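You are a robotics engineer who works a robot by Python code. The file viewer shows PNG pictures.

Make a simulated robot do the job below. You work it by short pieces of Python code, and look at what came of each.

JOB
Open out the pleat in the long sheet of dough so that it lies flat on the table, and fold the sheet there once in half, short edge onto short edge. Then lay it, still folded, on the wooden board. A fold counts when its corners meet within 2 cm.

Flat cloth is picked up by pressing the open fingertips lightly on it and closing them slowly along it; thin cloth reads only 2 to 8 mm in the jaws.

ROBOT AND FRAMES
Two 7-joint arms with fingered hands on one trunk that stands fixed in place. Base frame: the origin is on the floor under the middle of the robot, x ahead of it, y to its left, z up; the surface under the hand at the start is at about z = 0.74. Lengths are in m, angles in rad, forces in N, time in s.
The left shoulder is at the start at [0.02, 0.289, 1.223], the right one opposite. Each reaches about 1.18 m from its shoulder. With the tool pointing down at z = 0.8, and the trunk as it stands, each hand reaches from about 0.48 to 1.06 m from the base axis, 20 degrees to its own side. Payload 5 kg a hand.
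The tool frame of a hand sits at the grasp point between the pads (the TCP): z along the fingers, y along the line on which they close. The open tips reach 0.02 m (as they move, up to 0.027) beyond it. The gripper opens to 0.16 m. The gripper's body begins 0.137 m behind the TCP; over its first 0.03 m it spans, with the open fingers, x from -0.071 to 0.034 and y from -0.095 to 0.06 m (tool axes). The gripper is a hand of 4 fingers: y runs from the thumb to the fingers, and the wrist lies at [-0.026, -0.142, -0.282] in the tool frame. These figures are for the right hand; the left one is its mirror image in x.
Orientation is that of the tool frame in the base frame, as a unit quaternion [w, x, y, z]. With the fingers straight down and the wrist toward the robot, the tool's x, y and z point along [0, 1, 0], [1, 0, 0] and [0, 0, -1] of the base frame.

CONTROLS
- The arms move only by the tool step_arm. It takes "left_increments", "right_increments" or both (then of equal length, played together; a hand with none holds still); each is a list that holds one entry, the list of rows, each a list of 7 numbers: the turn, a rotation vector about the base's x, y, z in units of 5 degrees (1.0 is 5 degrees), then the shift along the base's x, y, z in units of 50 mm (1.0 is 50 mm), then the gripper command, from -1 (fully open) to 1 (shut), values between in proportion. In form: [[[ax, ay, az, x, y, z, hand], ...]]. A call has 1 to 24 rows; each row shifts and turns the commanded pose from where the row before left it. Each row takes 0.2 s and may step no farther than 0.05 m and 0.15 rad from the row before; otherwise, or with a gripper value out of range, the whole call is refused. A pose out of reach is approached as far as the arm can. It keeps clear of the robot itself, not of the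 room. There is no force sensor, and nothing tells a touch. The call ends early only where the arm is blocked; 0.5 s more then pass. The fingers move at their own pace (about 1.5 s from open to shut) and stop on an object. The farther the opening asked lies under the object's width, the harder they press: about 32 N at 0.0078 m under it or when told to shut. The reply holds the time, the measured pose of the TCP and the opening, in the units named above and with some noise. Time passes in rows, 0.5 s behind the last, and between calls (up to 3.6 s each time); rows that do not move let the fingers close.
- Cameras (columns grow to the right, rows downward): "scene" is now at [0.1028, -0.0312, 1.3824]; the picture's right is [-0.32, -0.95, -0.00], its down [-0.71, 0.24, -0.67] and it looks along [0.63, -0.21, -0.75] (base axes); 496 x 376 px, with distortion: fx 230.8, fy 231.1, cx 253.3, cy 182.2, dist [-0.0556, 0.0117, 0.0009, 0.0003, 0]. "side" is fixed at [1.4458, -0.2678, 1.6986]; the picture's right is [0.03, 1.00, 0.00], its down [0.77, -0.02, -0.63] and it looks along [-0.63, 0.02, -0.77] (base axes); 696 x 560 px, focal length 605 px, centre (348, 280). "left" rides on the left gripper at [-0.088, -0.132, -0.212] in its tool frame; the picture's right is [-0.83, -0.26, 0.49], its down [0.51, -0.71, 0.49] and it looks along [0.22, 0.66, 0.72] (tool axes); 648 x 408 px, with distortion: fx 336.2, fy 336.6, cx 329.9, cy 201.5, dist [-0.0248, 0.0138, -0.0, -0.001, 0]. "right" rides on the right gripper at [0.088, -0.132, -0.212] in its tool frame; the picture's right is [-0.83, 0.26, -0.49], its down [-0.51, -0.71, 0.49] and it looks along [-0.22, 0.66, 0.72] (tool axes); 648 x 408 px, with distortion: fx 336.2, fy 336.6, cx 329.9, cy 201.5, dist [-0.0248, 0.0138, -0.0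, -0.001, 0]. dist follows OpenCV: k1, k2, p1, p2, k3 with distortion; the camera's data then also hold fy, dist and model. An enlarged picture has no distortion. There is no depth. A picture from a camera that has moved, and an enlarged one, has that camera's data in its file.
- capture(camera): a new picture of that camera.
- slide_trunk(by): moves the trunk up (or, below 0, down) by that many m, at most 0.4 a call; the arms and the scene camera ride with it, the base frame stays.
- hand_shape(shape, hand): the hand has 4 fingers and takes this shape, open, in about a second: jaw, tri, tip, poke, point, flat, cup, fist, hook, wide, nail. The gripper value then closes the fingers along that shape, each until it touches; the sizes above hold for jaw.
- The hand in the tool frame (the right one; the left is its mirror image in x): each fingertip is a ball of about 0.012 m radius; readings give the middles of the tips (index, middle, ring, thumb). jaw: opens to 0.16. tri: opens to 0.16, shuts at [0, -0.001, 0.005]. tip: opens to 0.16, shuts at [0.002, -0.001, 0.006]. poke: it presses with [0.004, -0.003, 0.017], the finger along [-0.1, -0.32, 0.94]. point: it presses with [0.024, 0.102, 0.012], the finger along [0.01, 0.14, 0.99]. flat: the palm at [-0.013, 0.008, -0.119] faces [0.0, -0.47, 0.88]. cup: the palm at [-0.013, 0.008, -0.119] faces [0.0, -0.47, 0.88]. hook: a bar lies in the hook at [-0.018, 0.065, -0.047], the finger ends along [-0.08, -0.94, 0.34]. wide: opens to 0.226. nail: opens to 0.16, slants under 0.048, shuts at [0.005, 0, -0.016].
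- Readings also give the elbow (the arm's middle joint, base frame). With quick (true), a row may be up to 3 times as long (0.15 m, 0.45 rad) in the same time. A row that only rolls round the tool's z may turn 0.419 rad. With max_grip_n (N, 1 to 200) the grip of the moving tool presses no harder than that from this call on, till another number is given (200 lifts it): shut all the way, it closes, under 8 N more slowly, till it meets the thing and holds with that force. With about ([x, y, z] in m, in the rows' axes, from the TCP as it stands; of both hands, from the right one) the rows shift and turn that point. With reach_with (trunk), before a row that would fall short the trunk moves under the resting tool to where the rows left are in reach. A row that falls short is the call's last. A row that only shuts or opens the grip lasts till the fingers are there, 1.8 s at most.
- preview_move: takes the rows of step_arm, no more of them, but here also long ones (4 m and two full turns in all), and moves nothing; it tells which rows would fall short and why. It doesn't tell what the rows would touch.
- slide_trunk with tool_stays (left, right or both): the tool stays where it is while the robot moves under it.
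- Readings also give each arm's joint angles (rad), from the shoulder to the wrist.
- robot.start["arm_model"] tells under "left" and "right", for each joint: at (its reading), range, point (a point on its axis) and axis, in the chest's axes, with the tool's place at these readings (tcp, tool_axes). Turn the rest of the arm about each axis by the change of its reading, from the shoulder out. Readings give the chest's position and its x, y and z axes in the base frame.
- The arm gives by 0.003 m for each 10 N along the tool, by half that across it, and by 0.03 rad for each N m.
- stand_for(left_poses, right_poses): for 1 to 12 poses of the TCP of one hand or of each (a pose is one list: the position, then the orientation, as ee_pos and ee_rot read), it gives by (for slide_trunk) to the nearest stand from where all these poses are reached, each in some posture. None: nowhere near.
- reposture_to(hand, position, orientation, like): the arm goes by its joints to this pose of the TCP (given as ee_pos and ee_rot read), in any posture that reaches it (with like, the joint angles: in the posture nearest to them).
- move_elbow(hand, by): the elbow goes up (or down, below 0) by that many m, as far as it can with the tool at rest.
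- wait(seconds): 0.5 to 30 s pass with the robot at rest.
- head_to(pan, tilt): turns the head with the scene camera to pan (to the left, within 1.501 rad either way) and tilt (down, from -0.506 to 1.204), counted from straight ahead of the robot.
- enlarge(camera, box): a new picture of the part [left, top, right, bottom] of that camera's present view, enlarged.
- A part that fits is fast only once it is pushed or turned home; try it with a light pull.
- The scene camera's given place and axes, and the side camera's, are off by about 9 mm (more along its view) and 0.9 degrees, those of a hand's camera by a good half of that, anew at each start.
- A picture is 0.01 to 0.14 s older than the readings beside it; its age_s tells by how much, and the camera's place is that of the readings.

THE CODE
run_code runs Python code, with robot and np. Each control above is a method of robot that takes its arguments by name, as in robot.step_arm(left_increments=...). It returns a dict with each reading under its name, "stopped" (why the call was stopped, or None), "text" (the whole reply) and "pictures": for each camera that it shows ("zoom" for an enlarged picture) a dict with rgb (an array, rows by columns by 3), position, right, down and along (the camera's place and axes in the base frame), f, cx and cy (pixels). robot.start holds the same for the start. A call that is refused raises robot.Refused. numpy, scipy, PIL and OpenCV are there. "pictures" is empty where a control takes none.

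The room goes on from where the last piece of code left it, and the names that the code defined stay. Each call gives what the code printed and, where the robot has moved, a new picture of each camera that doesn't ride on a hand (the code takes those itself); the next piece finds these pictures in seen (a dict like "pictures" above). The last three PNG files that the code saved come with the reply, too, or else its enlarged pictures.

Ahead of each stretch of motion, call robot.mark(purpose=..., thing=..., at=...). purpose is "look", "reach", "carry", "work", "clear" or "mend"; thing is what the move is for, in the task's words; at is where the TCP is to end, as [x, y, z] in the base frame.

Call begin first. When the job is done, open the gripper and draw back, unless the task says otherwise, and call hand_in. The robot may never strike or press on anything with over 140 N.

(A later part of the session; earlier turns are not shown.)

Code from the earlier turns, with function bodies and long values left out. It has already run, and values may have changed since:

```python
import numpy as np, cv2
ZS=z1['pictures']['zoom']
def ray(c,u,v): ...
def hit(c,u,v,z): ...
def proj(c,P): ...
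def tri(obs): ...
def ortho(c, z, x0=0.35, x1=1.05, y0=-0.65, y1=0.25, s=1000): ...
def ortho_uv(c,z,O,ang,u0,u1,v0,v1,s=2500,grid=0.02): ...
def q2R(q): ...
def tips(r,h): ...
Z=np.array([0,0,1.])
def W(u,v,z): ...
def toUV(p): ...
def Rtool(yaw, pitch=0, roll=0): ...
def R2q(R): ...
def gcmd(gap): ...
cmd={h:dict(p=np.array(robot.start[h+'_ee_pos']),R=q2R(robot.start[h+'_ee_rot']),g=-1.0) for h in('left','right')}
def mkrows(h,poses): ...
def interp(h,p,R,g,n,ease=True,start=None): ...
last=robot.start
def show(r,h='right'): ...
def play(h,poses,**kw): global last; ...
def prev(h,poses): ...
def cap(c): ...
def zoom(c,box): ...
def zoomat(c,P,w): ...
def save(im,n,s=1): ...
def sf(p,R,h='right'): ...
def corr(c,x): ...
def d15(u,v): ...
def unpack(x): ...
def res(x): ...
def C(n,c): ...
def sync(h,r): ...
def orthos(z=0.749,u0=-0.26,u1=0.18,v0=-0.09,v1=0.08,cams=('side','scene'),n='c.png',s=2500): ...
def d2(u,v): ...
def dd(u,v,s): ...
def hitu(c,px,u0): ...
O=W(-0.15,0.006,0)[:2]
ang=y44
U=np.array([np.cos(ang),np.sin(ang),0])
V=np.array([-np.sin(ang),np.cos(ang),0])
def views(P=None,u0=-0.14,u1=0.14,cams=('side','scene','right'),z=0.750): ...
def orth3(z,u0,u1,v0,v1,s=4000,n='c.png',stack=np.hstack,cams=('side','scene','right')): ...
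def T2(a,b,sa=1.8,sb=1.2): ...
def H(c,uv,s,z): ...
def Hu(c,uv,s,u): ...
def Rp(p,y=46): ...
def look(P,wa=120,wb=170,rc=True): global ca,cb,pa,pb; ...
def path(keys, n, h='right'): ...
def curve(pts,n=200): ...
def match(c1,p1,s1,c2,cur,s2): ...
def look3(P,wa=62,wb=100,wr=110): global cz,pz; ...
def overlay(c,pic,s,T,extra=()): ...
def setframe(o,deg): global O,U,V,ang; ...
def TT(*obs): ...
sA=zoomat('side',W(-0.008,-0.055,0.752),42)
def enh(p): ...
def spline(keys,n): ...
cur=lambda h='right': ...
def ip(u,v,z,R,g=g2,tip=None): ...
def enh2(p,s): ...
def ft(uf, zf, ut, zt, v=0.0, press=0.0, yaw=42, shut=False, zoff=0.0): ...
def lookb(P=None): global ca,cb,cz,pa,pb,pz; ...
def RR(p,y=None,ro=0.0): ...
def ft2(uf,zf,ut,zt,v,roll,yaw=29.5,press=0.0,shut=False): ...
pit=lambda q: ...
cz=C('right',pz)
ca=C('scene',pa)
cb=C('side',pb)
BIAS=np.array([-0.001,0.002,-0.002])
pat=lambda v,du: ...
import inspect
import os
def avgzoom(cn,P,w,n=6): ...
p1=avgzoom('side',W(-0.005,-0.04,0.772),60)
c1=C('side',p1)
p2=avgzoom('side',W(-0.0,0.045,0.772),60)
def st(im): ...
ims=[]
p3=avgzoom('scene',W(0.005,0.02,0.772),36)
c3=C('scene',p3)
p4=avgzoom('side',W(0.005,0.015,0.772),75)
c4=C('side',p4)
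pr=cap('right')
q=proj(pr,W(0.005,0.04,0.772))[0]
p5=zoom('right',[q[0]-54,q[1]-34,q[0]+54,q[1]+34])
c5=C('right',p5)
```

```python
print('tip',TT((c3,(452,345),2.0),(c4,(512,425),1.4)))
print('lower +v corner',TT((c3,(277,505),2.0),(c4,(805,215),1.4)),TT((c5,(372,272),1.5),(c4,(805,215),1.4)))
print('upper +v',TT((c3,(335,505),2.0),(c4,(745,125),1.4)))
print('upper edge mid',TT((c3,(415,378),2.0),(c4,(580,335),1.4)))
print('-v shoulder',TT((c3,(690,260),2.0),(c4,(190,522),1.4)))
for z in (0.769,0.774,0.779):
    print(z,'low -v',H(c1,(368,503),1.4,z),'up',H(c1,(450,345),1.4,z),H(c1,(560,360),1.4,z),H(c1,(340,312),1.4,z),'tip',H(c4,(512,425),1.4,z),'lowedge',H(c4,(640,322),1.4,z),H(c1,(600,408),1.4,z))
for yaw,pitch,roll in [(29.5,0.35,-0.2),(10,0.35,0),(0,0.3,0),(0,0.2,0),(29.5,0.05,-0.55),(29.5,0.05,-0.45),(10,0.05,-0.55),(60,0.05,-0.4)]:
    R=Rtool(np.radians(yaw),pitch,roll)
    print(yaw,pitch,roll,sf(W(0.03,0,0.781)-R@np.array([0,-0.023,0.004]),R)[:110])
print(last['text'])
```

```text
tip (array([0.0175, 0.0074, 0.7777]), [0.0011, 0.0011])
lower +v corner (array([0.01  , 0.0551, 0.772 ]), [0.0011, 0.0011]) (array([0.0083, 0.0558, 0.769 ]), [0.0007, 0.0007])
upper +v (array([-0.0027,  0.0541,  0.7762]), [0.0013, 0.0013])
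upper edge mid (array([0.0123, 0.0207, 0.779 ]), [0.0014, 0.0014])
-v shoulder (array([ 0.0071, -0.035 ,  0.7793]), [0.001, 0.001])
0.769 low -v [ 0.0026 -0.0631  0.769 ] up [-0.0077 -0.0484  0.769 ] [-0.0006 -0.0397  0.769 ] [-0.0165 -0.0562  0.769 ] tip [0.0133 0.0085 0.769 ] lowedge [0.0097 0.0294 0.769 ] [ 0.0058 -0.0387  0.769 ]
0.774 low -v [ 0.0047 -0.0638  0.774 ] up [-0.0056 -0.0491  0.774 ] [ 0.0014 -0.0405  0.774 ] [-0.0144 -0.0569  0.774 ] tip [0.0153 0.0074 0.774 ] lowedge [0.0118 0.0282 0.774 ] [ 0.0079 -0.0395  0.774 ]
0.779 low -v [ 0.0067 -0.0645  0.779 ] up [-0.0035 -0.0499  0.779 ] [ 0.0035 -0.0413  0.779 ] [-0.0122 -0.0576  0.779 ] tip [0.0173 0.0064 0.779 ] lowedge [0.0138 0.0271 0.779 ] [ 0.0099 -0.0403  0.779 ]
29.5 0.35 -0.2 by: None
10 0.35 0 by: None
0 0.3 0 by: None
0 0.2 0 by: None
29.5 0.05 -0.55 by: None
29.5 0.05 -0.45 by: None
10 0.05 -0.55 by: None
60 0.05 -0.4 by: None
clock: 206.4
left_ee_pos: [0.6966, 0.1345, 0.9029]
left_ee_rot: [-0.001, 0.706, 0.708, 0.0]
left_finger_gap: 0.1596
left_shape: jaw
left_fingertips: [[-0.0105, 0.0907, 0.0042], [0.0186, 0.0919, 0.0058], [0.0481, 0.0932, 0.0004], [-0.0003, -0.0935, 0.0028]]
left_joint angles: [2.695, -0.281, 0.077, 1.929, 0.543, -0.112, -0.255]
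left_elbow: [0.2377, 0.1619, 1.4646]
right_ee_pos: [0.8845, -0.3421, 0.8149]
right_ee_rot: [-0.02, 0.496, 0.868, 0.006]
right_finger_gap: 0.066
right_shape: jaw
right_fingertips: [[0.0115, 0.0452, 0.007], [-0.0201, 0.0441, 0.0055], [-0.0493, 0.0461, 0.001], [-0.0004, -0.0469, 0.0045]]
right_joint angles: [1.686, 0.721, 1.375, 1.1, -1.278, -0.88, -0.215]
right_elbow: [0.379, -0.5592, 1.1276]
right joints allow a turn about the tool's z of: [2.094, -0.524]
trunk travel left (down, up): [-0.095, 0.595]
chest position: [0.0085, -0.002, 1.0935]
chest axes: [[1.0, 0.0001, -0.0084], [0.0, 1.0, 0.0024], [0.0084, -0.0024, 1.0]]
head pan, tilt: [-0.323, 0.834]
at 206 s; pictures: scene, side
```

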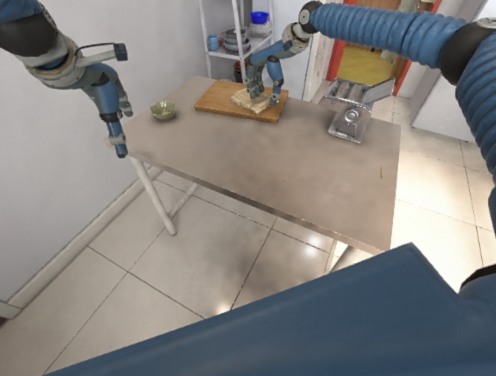

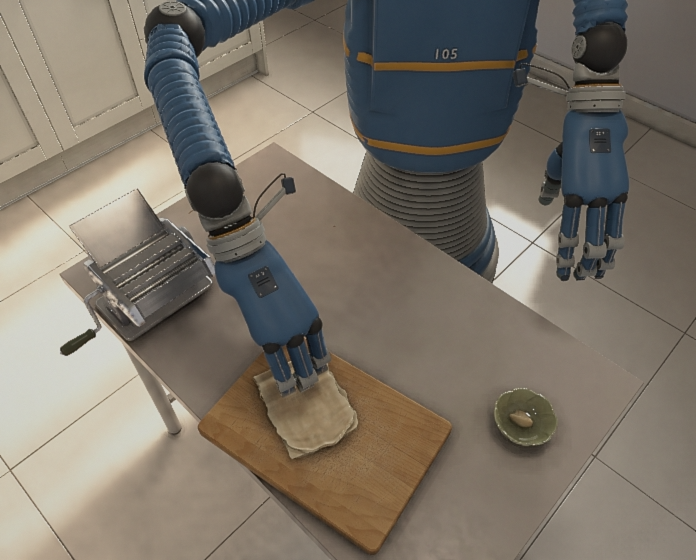

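```python
TH=np.array([0,-0.023,0.004]);IX=np.array([0.0112,0.023,0.0056])
for name,tip in (('thumb',TH),('index',IX)):
  for yaw in (0,15,29.5,45):
    out=[]
    for pitch in (0.0,0.1,0.3,0.5,0.7):
        ok=None
        for roll in (0,-0.2,-0.4,-0.55,-0.7,-0.85):
            R=Rtool(np.radians(yaw),pitch,roll)
            t=sf(W(0.032,-0.003,0.780)-R@tip,R)
            if 'None' not in t: ok=(roll,t[:12]);break
        out.append((pitch,ok))
    print(name,yaw,out)
```

```text
thumb 0 [(0.0, None), (0.1, None), (0.3, None), (0.5, (0, 'by: 0.0')), (0.7, (0, 'by: 0.0'))]
thumb 15 [(0.0, None), (0.1, None), (0.3, None), (0.5, (0, 'by: 0.0')), (0.7, (0, 'by: 0.0'))]
thumb 29.5 [(0.0, None), (0.1, None), (0.3, (-0.55, 'by: 0.0')), (0.5, (-0.2, 'by: 0.0')), (0.7, (-0.2, 'by: 0.0'))]
thumb 45 [(0.0, (-0.85, 'by: 0.0')), (0.1, (-0.85, 'by: 0.0')), (0.3, (-0.55, 'by: 0.0')), (0.5, (-0.4, 'by: 0.0')), (0.7, (-0.4, 'by: 0.0'))]
index 0 [(0.0, None), (0.1, None), (0.3, (0, 'by: 0.0')), (0.5, (0, 'by: 0.0')), (0.7, (0, 'by: 0.0'))]
index 15 [(0.0, None), (0.1, None), (0.3, (0, 'by: 0.0')), (0.5, (0, 'by: 0.0')), (0.7, (0, 'by: 0.0'))]
index 29.5 [(0.0, (-0.7, 'by: 0.0')), (0.1, (-0.55, 'by: 0.0')), (0.3, (-0.4, 'by: 0.0')), (0.5, (-0.2, 'by: 0.0')), (0.7, (-0.2, 'by: 0.0'))]
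index 45 [(0.0, (-0.7, 'by: 0.0')), (0.1, (-0.55, 'by: 0.0')), (0.3, (-0.4, 'by: 0.0')), (0.5, (-0.4, 'by: 0.0')), (0.7, (-0.4, 'by: 0.0'))]
at 206 s; pictures: scene, side
```

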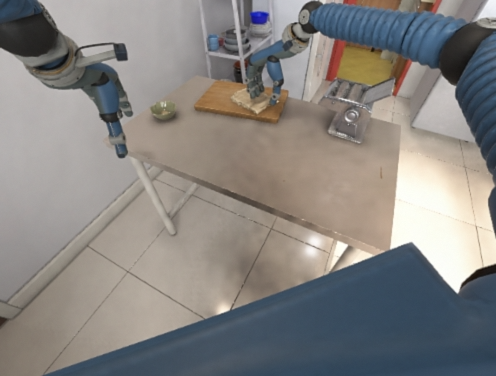

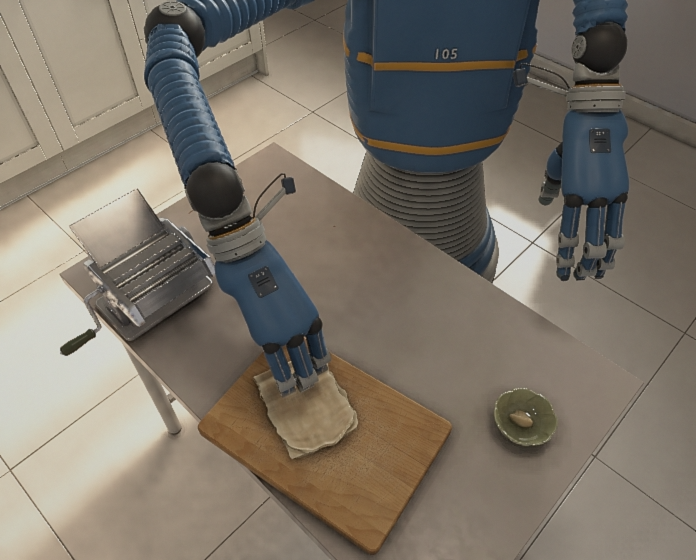

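```python
robot.mark(purpose='reach',thing='upper end of the folded dough sheet',at=[float(x) for x in W(0.014,0.008,0.795)])
r=robot.hand_shape(shape='poke',hand='right');print(r['text'])
cmd['right']['g']=-1.0
print(BIAS)
look3(W(-0.06,0,0.79),wa=90,wb=200,wr=220)
```

```text
clock: 208.0
left_ee_pos: [0.6965, 0.1341, 0.9031]
left_ee_rot: [-0.001, 0.706, 0.708, 0.0]
left_finger_gap: 0.1596
left_shape: jaw
left_fingertips: [[-0.0105, 0.0907, 0.0042], [0.0186, 0.0919, 0.0058], [0.0481, 0.0932, 0.0004], [-0.0003, -0.0935, 0.0028]]
left_joint angles: [2.695, -0.281, 0.077, 1.927, 0.543, -0.112, -0.255]
left_elbow: [0.2377, 0.1619, 1.4646]
right_ee_pos: [0.8836, -0.3426, 0.8163]
right_ee_rot: [-0.019, 0.496, 0.868, 0.004]
right_finger_gap: 0.0001
right_shape: poke
right_fingertips: [[0.0047, 0.0075, 0.0058], [-0.0157, -0.0059, -0.0694], [-0.0443, -0.011, -0.0832], [0.0179, -0.0019, -0.0593]]
right_joint angles: [1.689, 0.719, 1.374, 1.1, -1.279, -0.88, -0.215]
right_elbow: [0.3737, -0.5577, 1.1294]
trunk travel left (down, up): [-0.095, 0.595]
chest position: [0.0083, -0.0021, 1.0935]
chest axes: [[1.0, -0.0001, -0.0082], [0.0001, 1.0, 0.0025], [0.0082, -0.0025, 1.0]]
head pan, tilt: [-0.323, 0.834]
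[-0.001  0.002 -0.002]
at 208 s; pictures: scene, side, a.png, b.png, c.png
```

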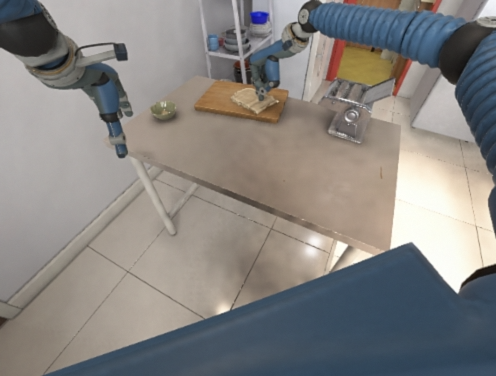

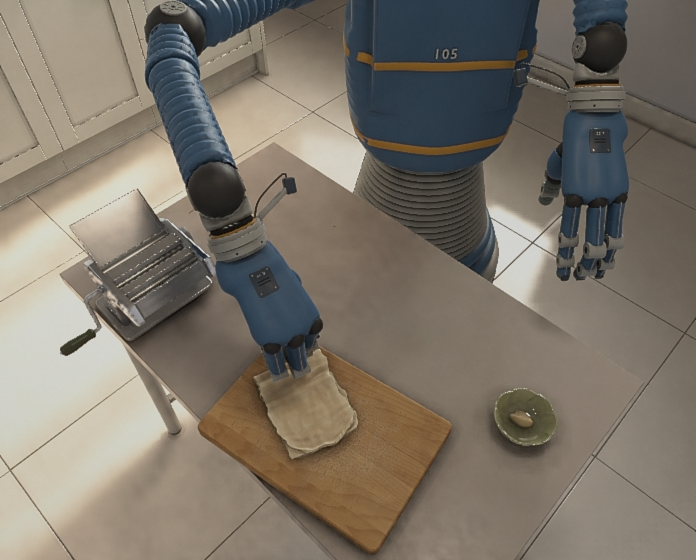

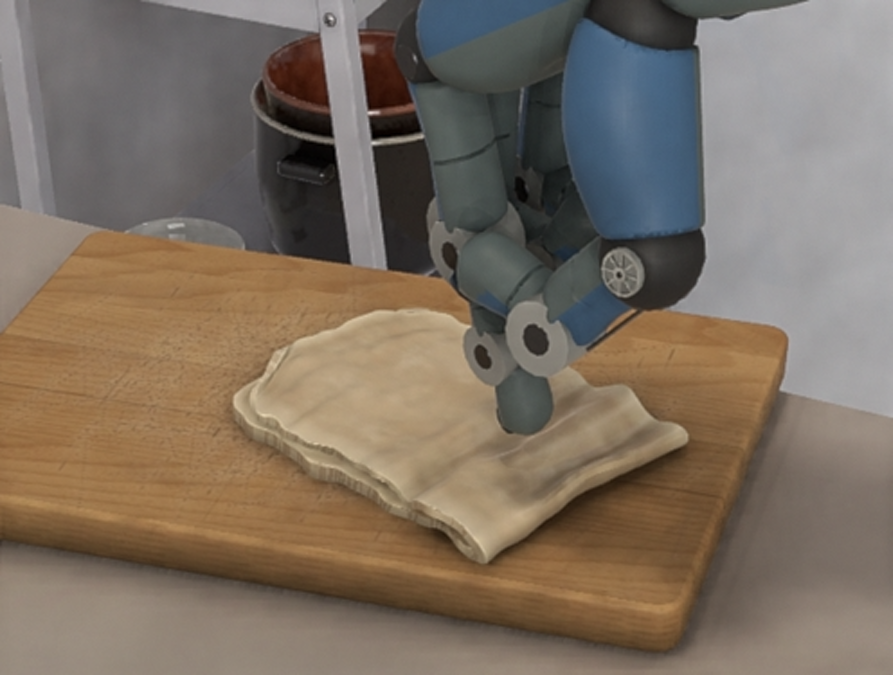

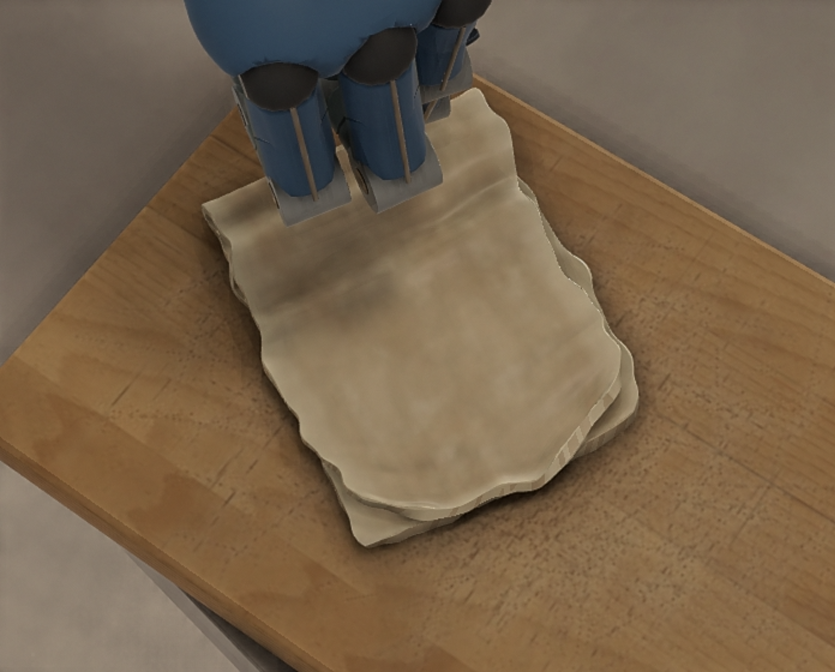

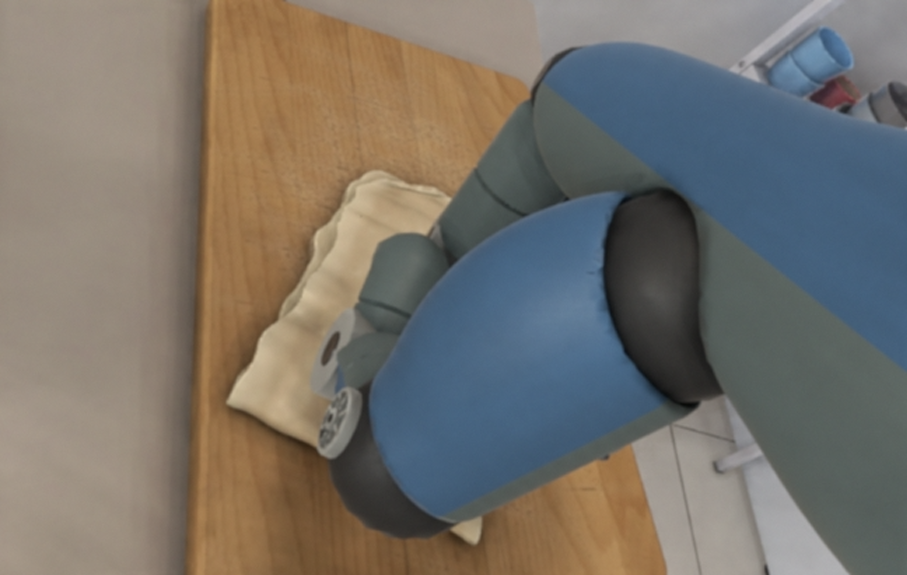

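```python
pk,e=tri([(ca,*dd(625,270,1.8)),(cz,*dd(340,420,1.4))]);Rm=q2R(r['right_ee_rot']);tk=Rm.T@(pk-np.array(r['right_ee_pos']));print('thumb disc in tool',tk,e)
PK=np.array([0.0047,0.0075,0.0058])
Rk=Rtool(np.radians(12),0.36,0.0)
print('disc above index centre',(Rk@(tk-PK))[2])
keys=[cur(),ip(-0.06,0.02,0.812,Rtool(np.radians(19),0.22,0.02),-1,PK),ip(-0.005,0.009,0.800,Rk,-1,PK),ip(0.008,0.008,0.794,Rk,-1,PK)]
keys[0]=(keys[0][0],keys[0][1],-1.0)
P1=spline(keys,9)
P2=[ip(u,v,z,Rk,-1,PK) for u,v,z in [(0.013,0.008,0.787),(0.017,0.008,0.781),(0.018,0.008,0.7775),(0.02,0.005,0.7775),(0.024,0.0,0.7775),(0.03,-0.005,0.7775)]]
prev('right',P1+P2)
```

```text
thumb disc in tool [ 0.041  -0.0629 -0.0852] [0.0006, 0.0006]
disc above index centre 0.06031525536543627
every row is in reach
right fingertips at the last pose, as now bent (base frame): [[1.054, -0.282, 0.776], [1.02, -0.31, 0.844], [1.017, -0.34, 0.855], [1.02, -0.275, 0.836]]
at 208 s; pictures: scene, side
```

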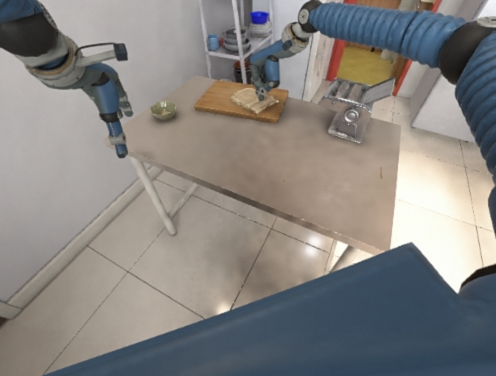

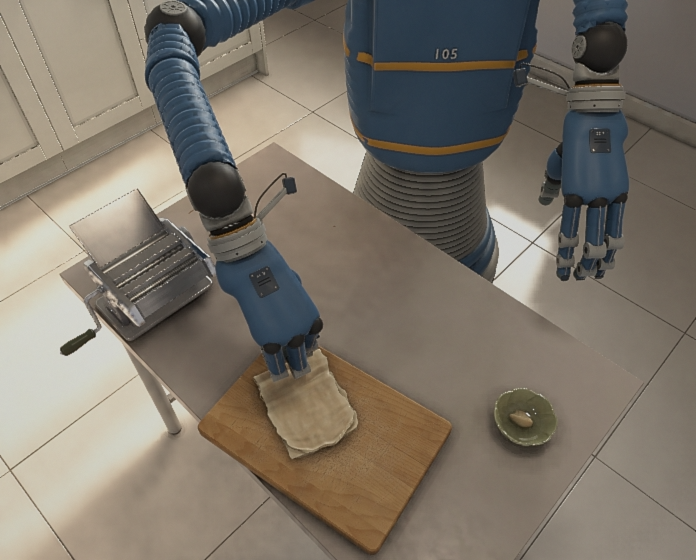

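```python
Rk=Rtool(np.radians(12),0.42,0.0)
keys=[cur(),ip(-0.06,0.02,0.812,Rtool(np.radians(19),0.25,0.02),-1,PK),ip(-0.008,0.009,0.802,Rk,-1,PK),ip(0.008,0.008,0.795,Rk,-1,PK)]
keys[0]=(keys[0][0],keys[0][1],-1.0)
play('right',spline(keys,9))
look3(W(0.005,0.0,0.775),wa=50,wb=110,wr=110)
```

```text
t 211.4 stopped None pos uvz [0.0001 0.0068 0.7956] err [-0.0001  0.0028 -0.0036] rot err [-0.003   0.0001  0.0014] gap 0.0001
 tips tool [[0.005, 0.0014, 0.0046], [-0.0154, -0.0055, -0.0742], [-0.0451, -0.0113, -0.0862], [0.0111, -0.0051, -0.0646]]
 tips uvz [[0.0046, 0.0106, 0.792], [-0.038, 0.0028, 0.8612], [-0.0566, -0.0224, 0.8699], [-0.026, 0.0268, 0.8525]]
at 211 s; pictures: scene, side, a.png, b.png, c.png
```

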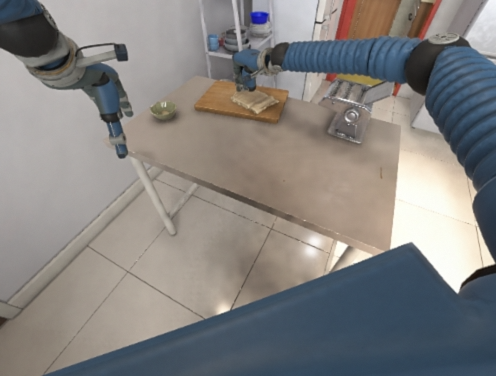

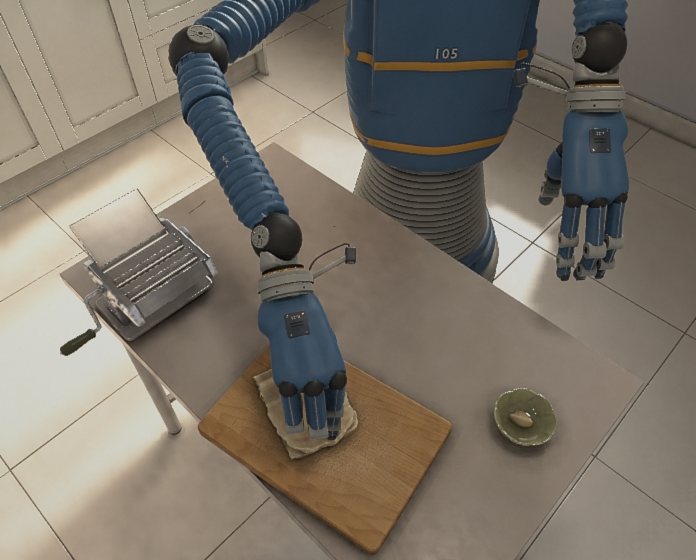

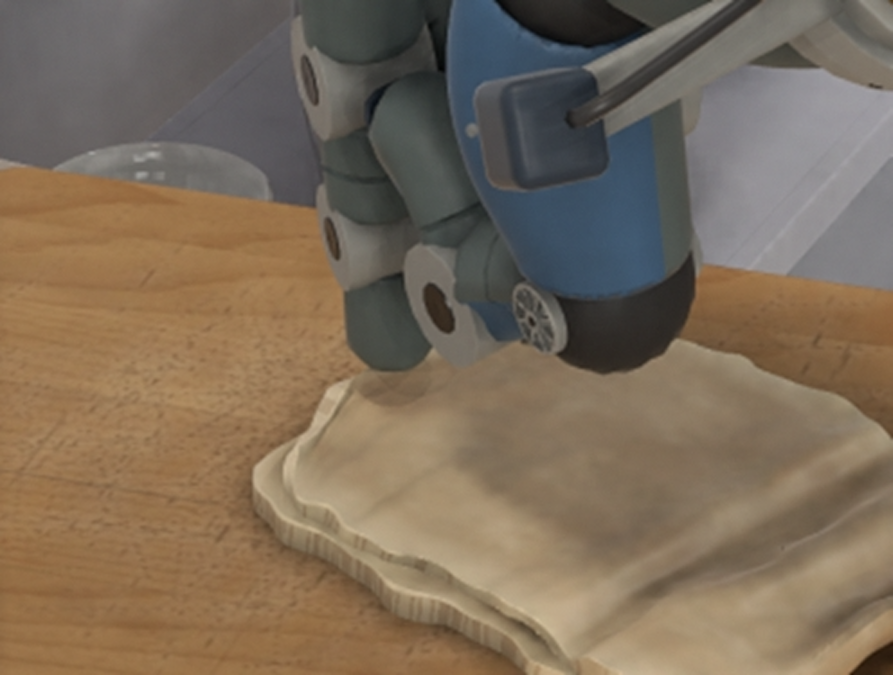

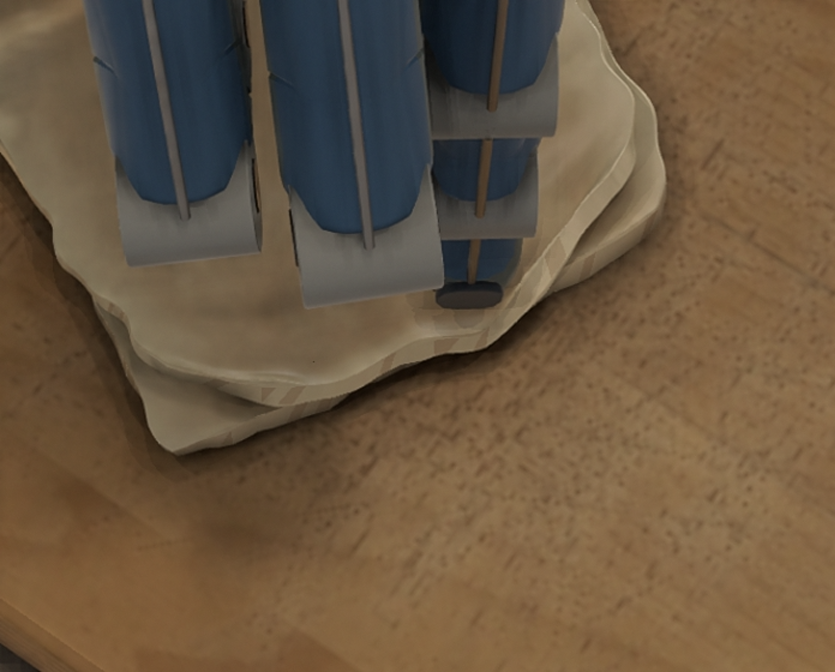

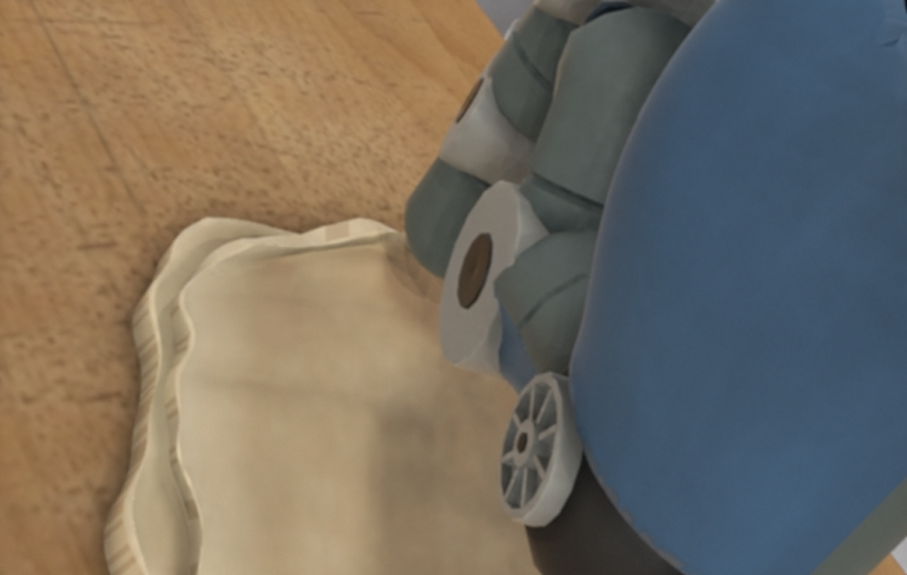

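```python
print(TT((ca,(388,333),1.8),(cb,(480,262),1.2)), TT((ca,(388,333),1.8),(cz,(447,222),1.4)))
tp=tips(last,'right')[0]
for c,s in ((ca,1.8),(cb,1.2),(cz,1.4)): print(proj(c,tp)[0]*s, proj(c,W(0.0175,0.0074,0.7777))[0]*s)
pre=avgzoom('side',W(-0.05,0.0,0.772),170);cpre=C('side',pre)
pre_s=avgzoom('scene',W(-0.07,0.0,0.772),64);cpre_s=C('scene',pre_s)
```

```text
(array([0.008 , 0.0101, 0.7906]), [0.0001, 0.0001]) (array([0.0078, 0.0094, 0.7898]), [0.0009, 0.0009])
[395.9468 332.4791] [370.8112 365.6897]
[474.8939 245.8928] [493.3199 329.9258]
[450.0146 220.2046] [413.4479 222.3277]
at 211 s; pictures: 1552_zoom.png, 1554_zoom.png, 1556_zoom.png
```

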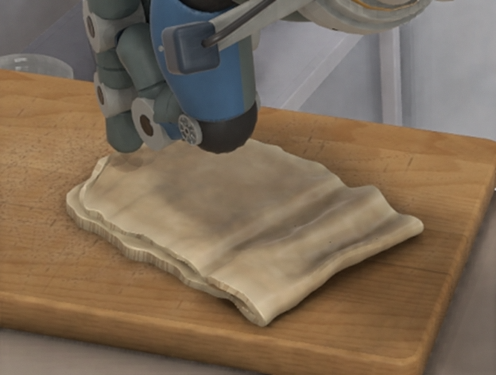

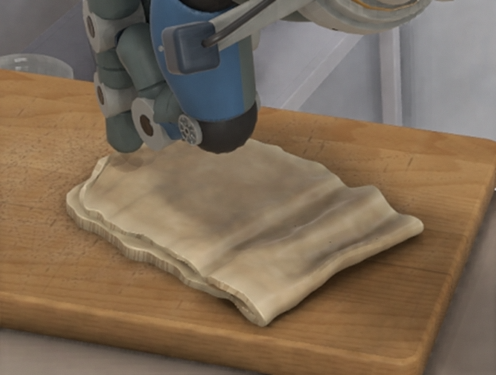

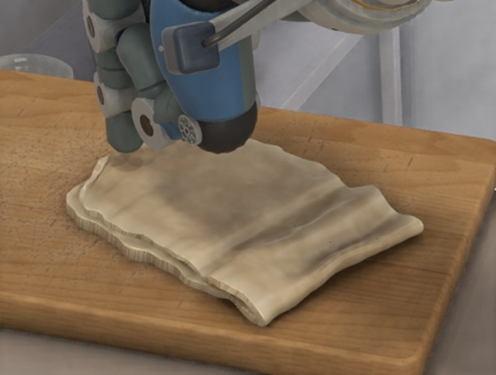

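```python
p0k=cmd['right']['p'].copy();m0k=toUV(tips(last,'right')[0])
def fk(u,v,z,R=None):
    R=Rk if R is None else R
    PKs=np.array([0.005,0.0014,0.0046])
    d=np.array([u,v,z])-m0k
    return (p0k+Rk@PKs+d[0]*U+d[1]*V+d[2]*Z-R@PKs,R,-1.0)
robot.mark(purpose='work',thing='upper end of the folded dough sheet',at=[float(x) for x in fk(0.02,0.001,0.777)[0]])
P=[fk(*k) for k in [(0.009,0.009,0.7885),(0.013,0.008,0.784),(0.015,0.0075,0.780),(0.0153,0.0075,0.7772),(0.0155,0.007,0.777),(0.0167,0.0053,0.777),(0.018,0.0035,0.777),(0.0192,0.0018,0.777),(0.0205,0.0,0.777)]]
play('right',P)
def cmpv(n='a.png'):
    global post,cpost,post_s,cpost_s
    post=avgzoom('side',W(-0.05,0.0,0.772),170,3);cpost=C('side',post)
    post_s=avgzoom('scene',W(-0.07,0.0,0.772),64,3);cpost_s=C('scene',post_s)
    A=ortho_uv(cpre,0.772,O,ang,-0.07,0.05,-0.09,0.09,s=5500,grid=0.01);B=ortho_uv(cpost,0.772,O,ang,-0.07,0.05,-0.09,0.09,s=5500,grid=0.01)
    save(np.hstack([A,B]),n)
    save(np.hstack([pre_s['rgb'],post_s['rgb']]),'b.png',1.7)
cmpv()
pr=cap('right');q=proj(pr,W(0,0.03,0.775))[0];pz=zoom('right',[q[0]-110,q[1]-69,q[0]+110,q[1]+69]);cz=C('right',pz);save(pz,'c.png',1.4)
```

```text
t 213.7 stopped None pos uvz [ 0.0142 -0.0019  0.7837] err [-0.0026  0.0036 -0.0006] rot err [-0.002   0.0013  0.0032] gap 0.0001
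 tips tool [[0.0048, 0.0015, 0.0044], [-0.0154, -0.0055, -0.0742], [-0.0451, -0.0113, -0.0862], [0.0111, -0.0051, -0.0646]]
 tips uvz [[0.0186, 0.0017, 0.7803], [-0.024, -0.0061, 0.8493], [-0.0425, -0.0314, 0.858], [-0.012, 0.018, 0.8406]]
at 214 s; pictures: scene, side, a.png, b.png, c.png
```

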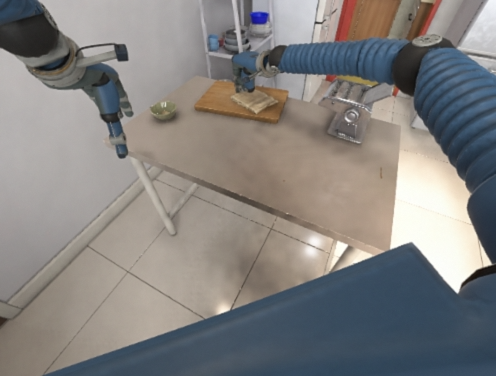

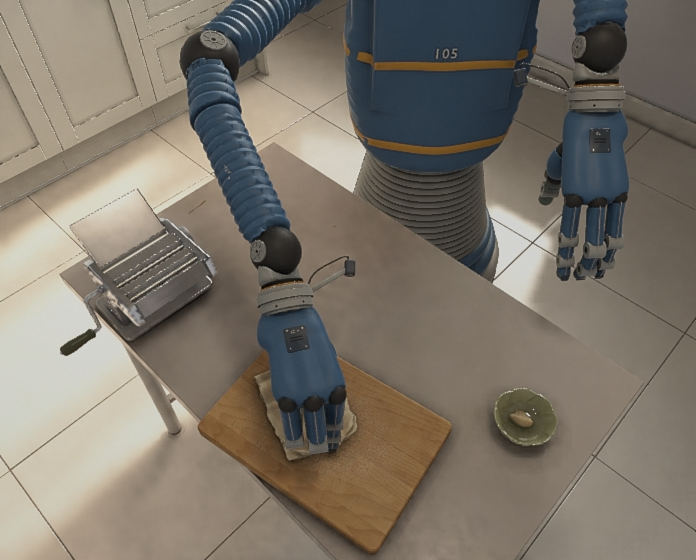

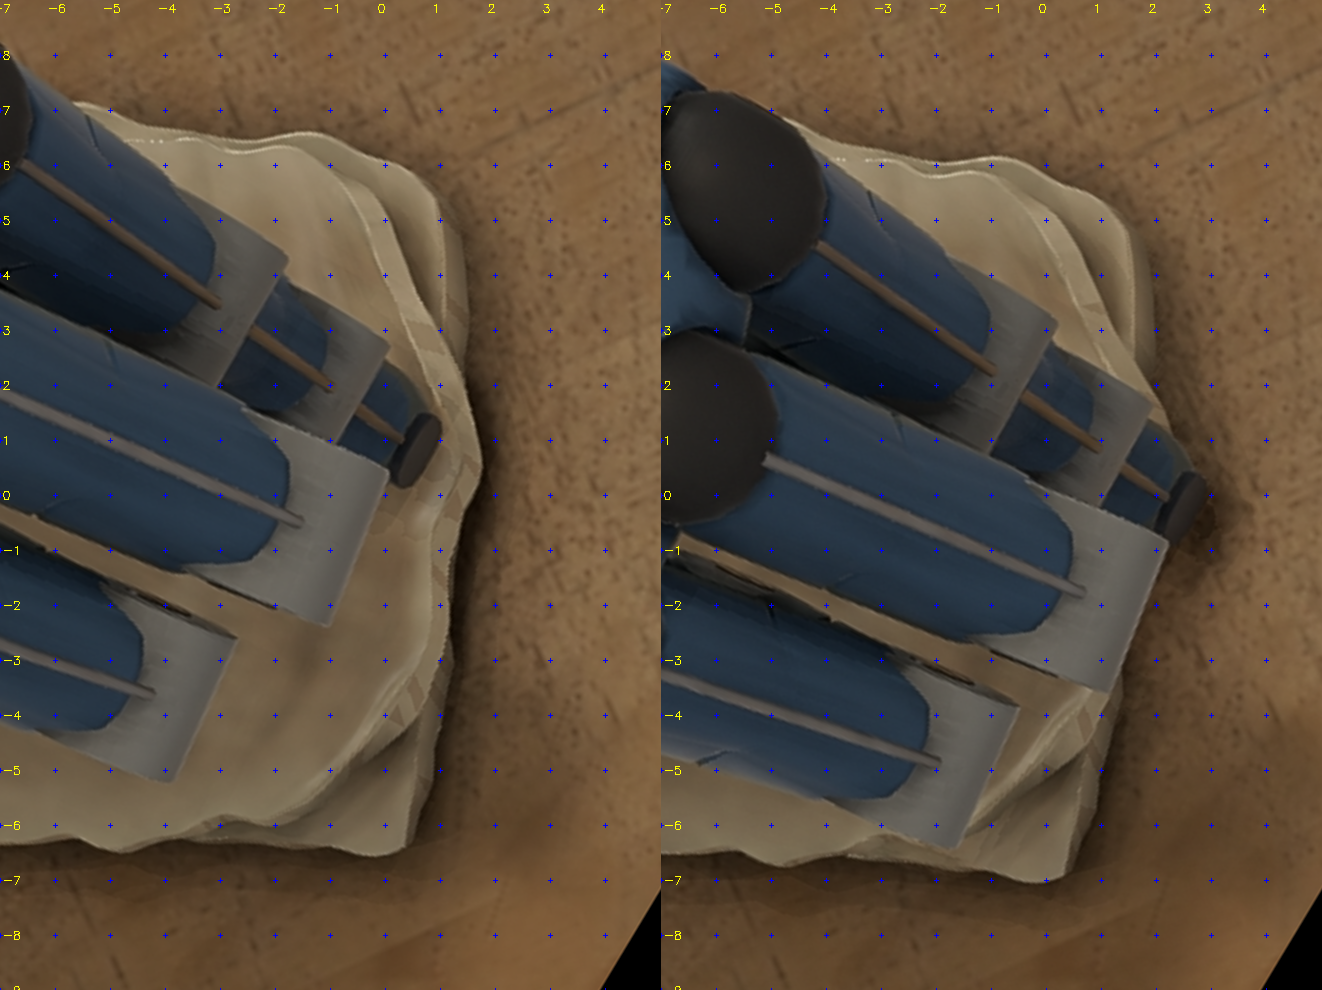

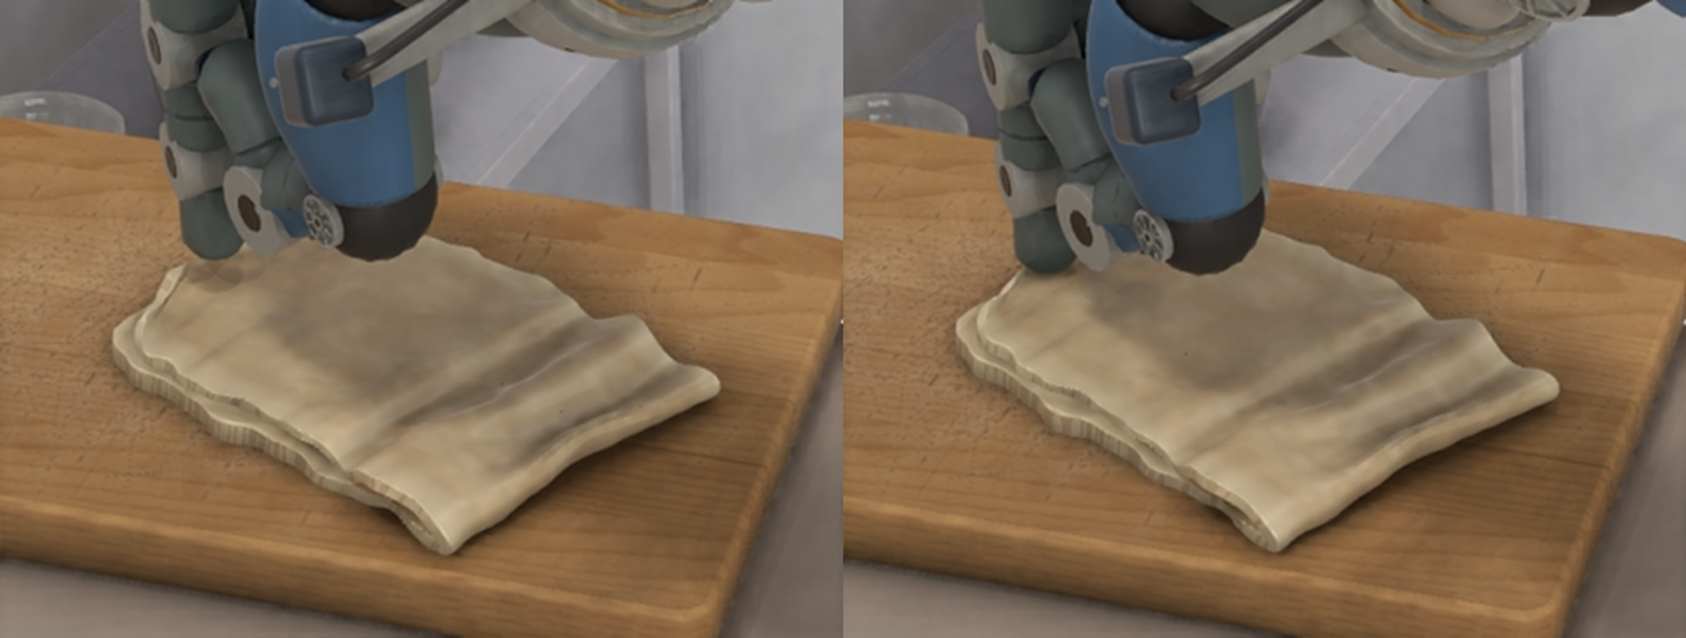

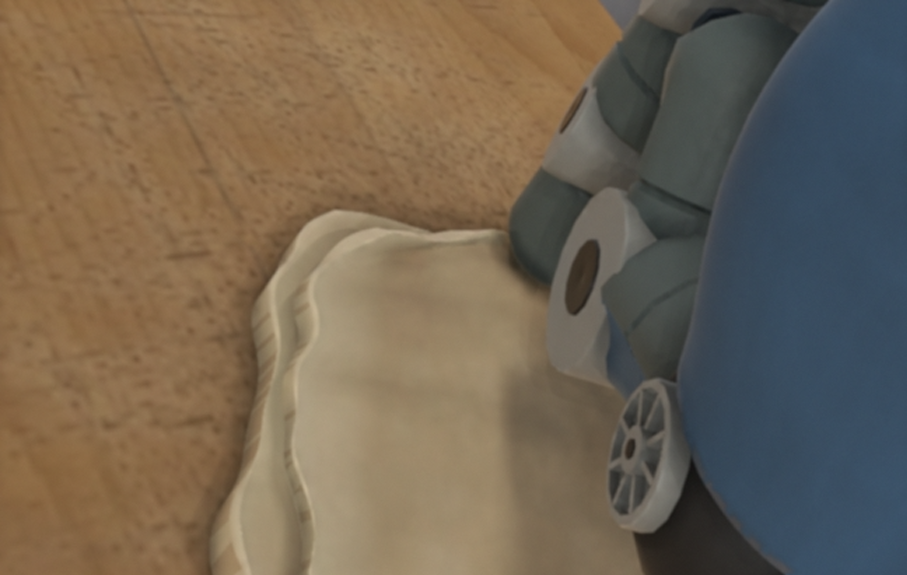

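```python
cZS=C('side',ZS)
a=hit(cZS,*dd((650-600)*696/600,203*560/483,1),0.743);b=hit(cZS,*dd((1140-600)*696/600,352*560/483,1),0.743);c_=hit(cZS,*dd((1030-600)*696/600,413*560/483,1),0.743)
an=np.arctan2(*(c_-a)[1::-1]);print(a,b,np.degrees(an))
im=ortho_uv(cZS,0.743,b[:2],an,-0.32,0.02,-0.085,0.085,s=5000,grid=0.02)
save(st(im),'a.png')
im=ortho_uv(cZS,0.743,b[:2],an,-0.08,0.015,-0.085,0.075,s=7000,grid=0.01)
save(st(im),'b.png')
save(st(sA['rgb']),'c.png',1.5)
```

```text
[ 0.6513 -0.3287  0.743 ] [ 0.7631 -0.0633  0.743 ] 53.52647239392515
at 214 s; pictures: a.png, b.png, c.png
```

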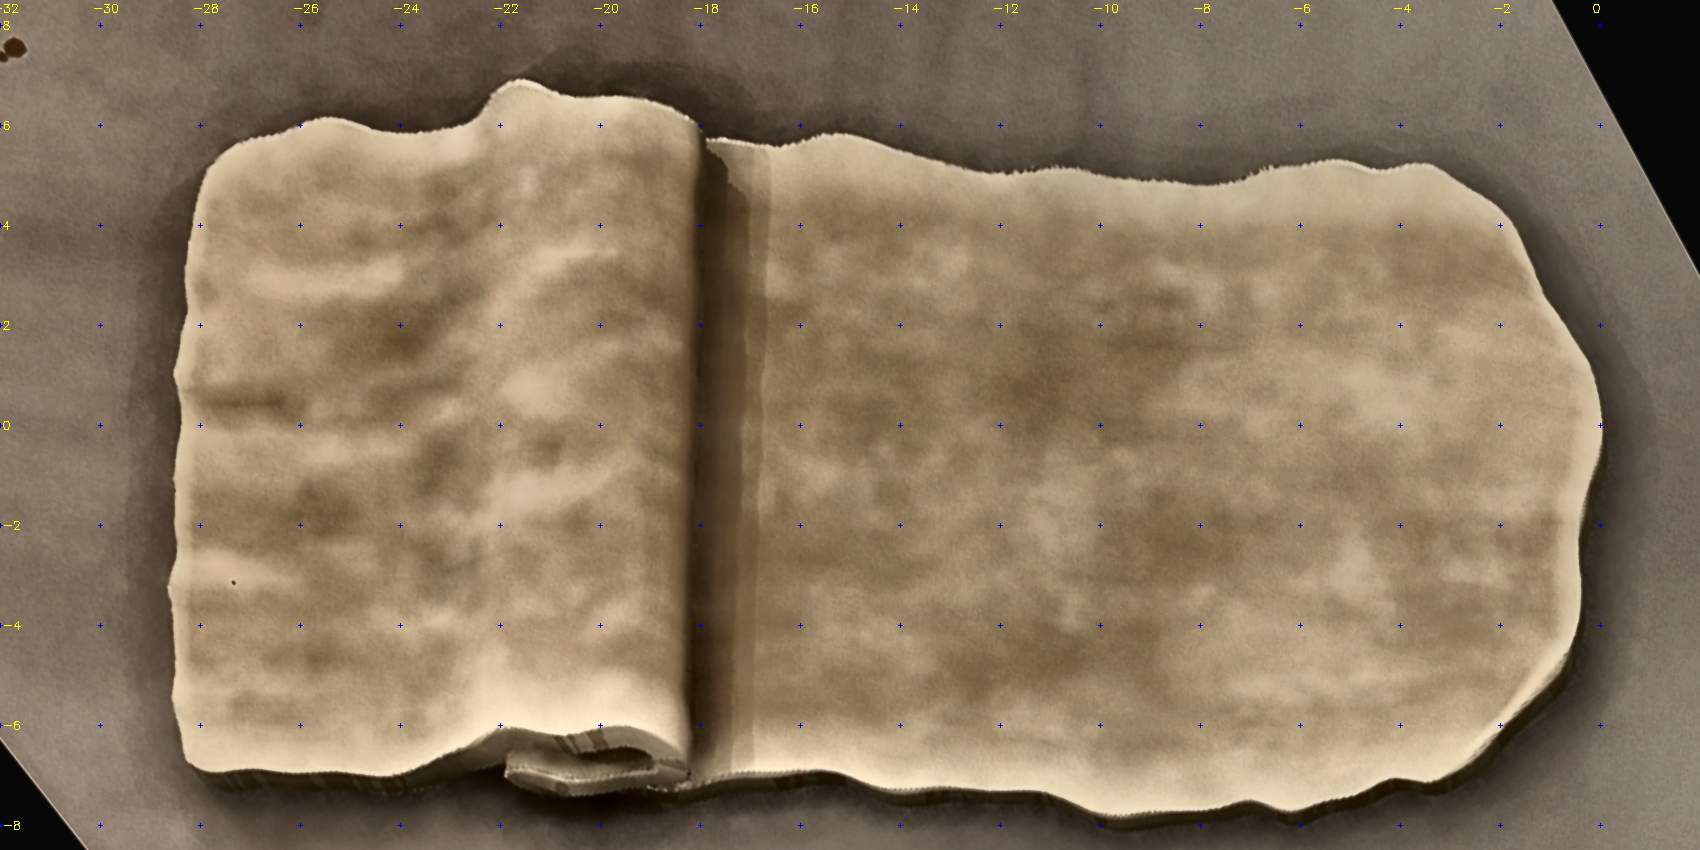

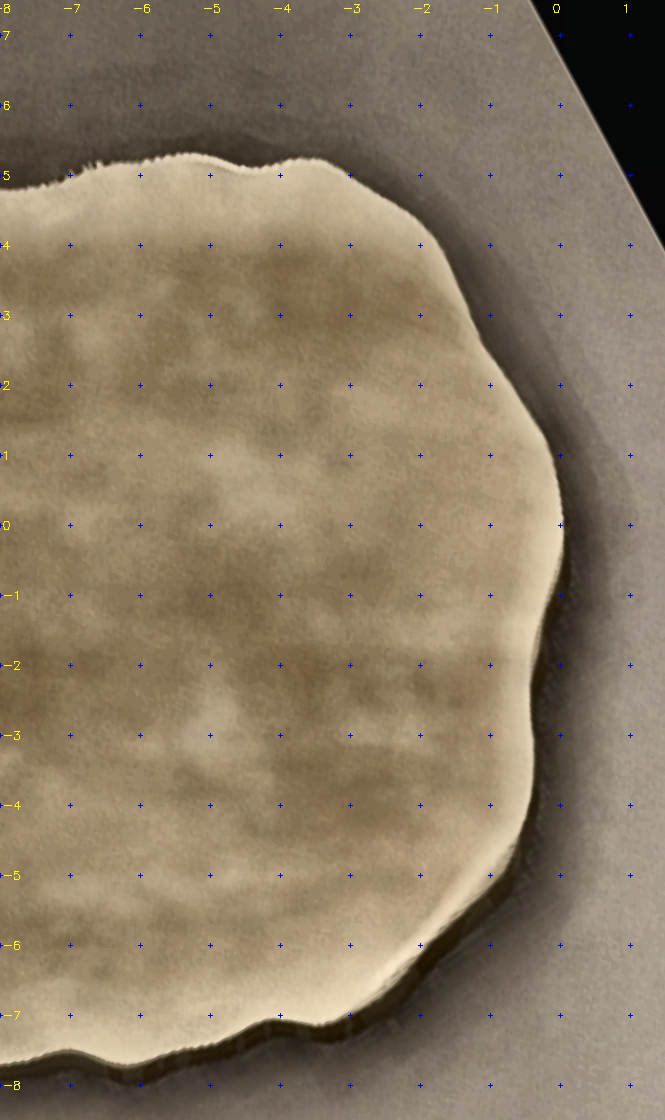

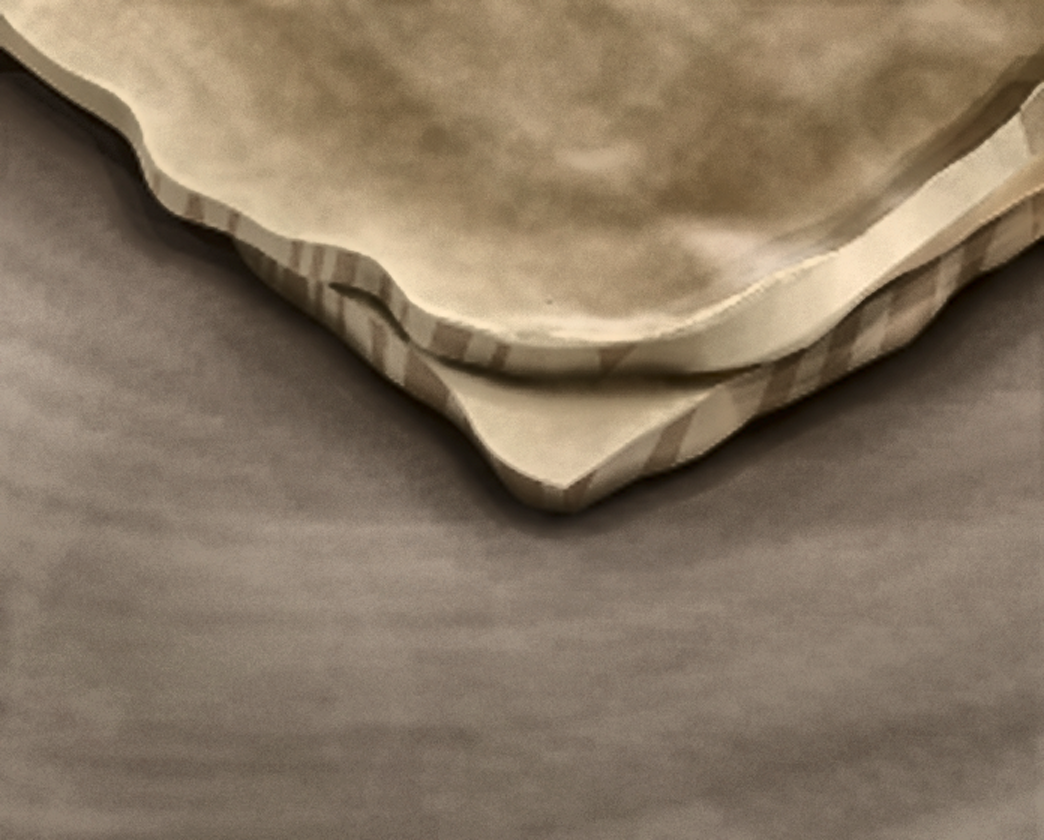

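```python
pr=cap('right');q=proj(pr,W(-0.02,0.045,0.77))[0];pz=zoom('right',[q[0]-90,q[1]-57,q[0]+90,q[1]+57]);cz=C('right',pz)
save(ortho_uv(cz,0.771,O,ang,-0.09,0.04,0.0,0.09,s=8000,grid=0.01),'a.png')
save(pz,'c.png',1.6)
def two(T,F,roll):
    d=W(*F)-W(*T);yaw=np.arctan2(d[1],d[0]);R=Rtool(yaw,0,roll)
    return (W(*T)+W(*F))/2-R@np.array([0.002,0,0.005]),R,np.linalg.norm(d),np.degrees(yaw)
for T in [(-0.05,0.067,0.78),(-0.01,0.061,0.78),(0.013,0.052,0.78)]:
    for roll in (0,0.2,0.35,0.5,0.65,0.8):
        p,R,d,y=two(T,(0.026,-0.002,0.78),roll);print(T,roll,round(d,3),round(y),sf(p,R)[:60])
```

```text
(-0.05, 0.067, 0.78) 0 0.103 -13 by: None
(-0.05, 0.067, 0.78) 0.2 0.103 -13 by: None
(-0.05, 0.067, 0.78) 0.35 0.103 -13 by: 0.0
(-0.05, 0.067, 0.78) 0.5 0.103 -13 by: 0.0
(-0.05, 0.067, 0.78) 0.65 0.103 -13 by: 0.0
(-0.05, 0.067, 0.78) 0.8 0.103 -13 by: 0.0
(-0.01, 0.061, 0.78) 0 0.073 -31 by: None
(-0.01, 0.061, 0.78) 0.2 0.073 -31 by: None
(-0.01, 0.061, 0.78) 0.35 0.073 -31 by: 0.0
(-0.01, 0.061, 0.78) 0.5 0.073 -31 by: 0.0
(-0.01, 0.061, 0.78) 0.65 0.073 -31 by: 0.0
(-0.01, 0.061, 0.78) 0.8 0.073 -31 by: 0.0
(0.013, 0.052, 0.78) 0 0.056 -47 by: None
(0.013, 0.052, 0.78) 0.2 0.056 -47 by: None
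(0.013, 0.052, 0.78) 0.35 0.056 -47 by: None
(0.013, 0.052, 0.78) 0.5 0.056 -47 by: 0.0
(0.013, 0.052, 0.78) 0.65 0.056 -47 by: 0.0
(0.013, 0.052, 0.78) 0.8 0.056 -47 by: 0.0
at 214 s; pictures: scene, side, a.png, c.png
```

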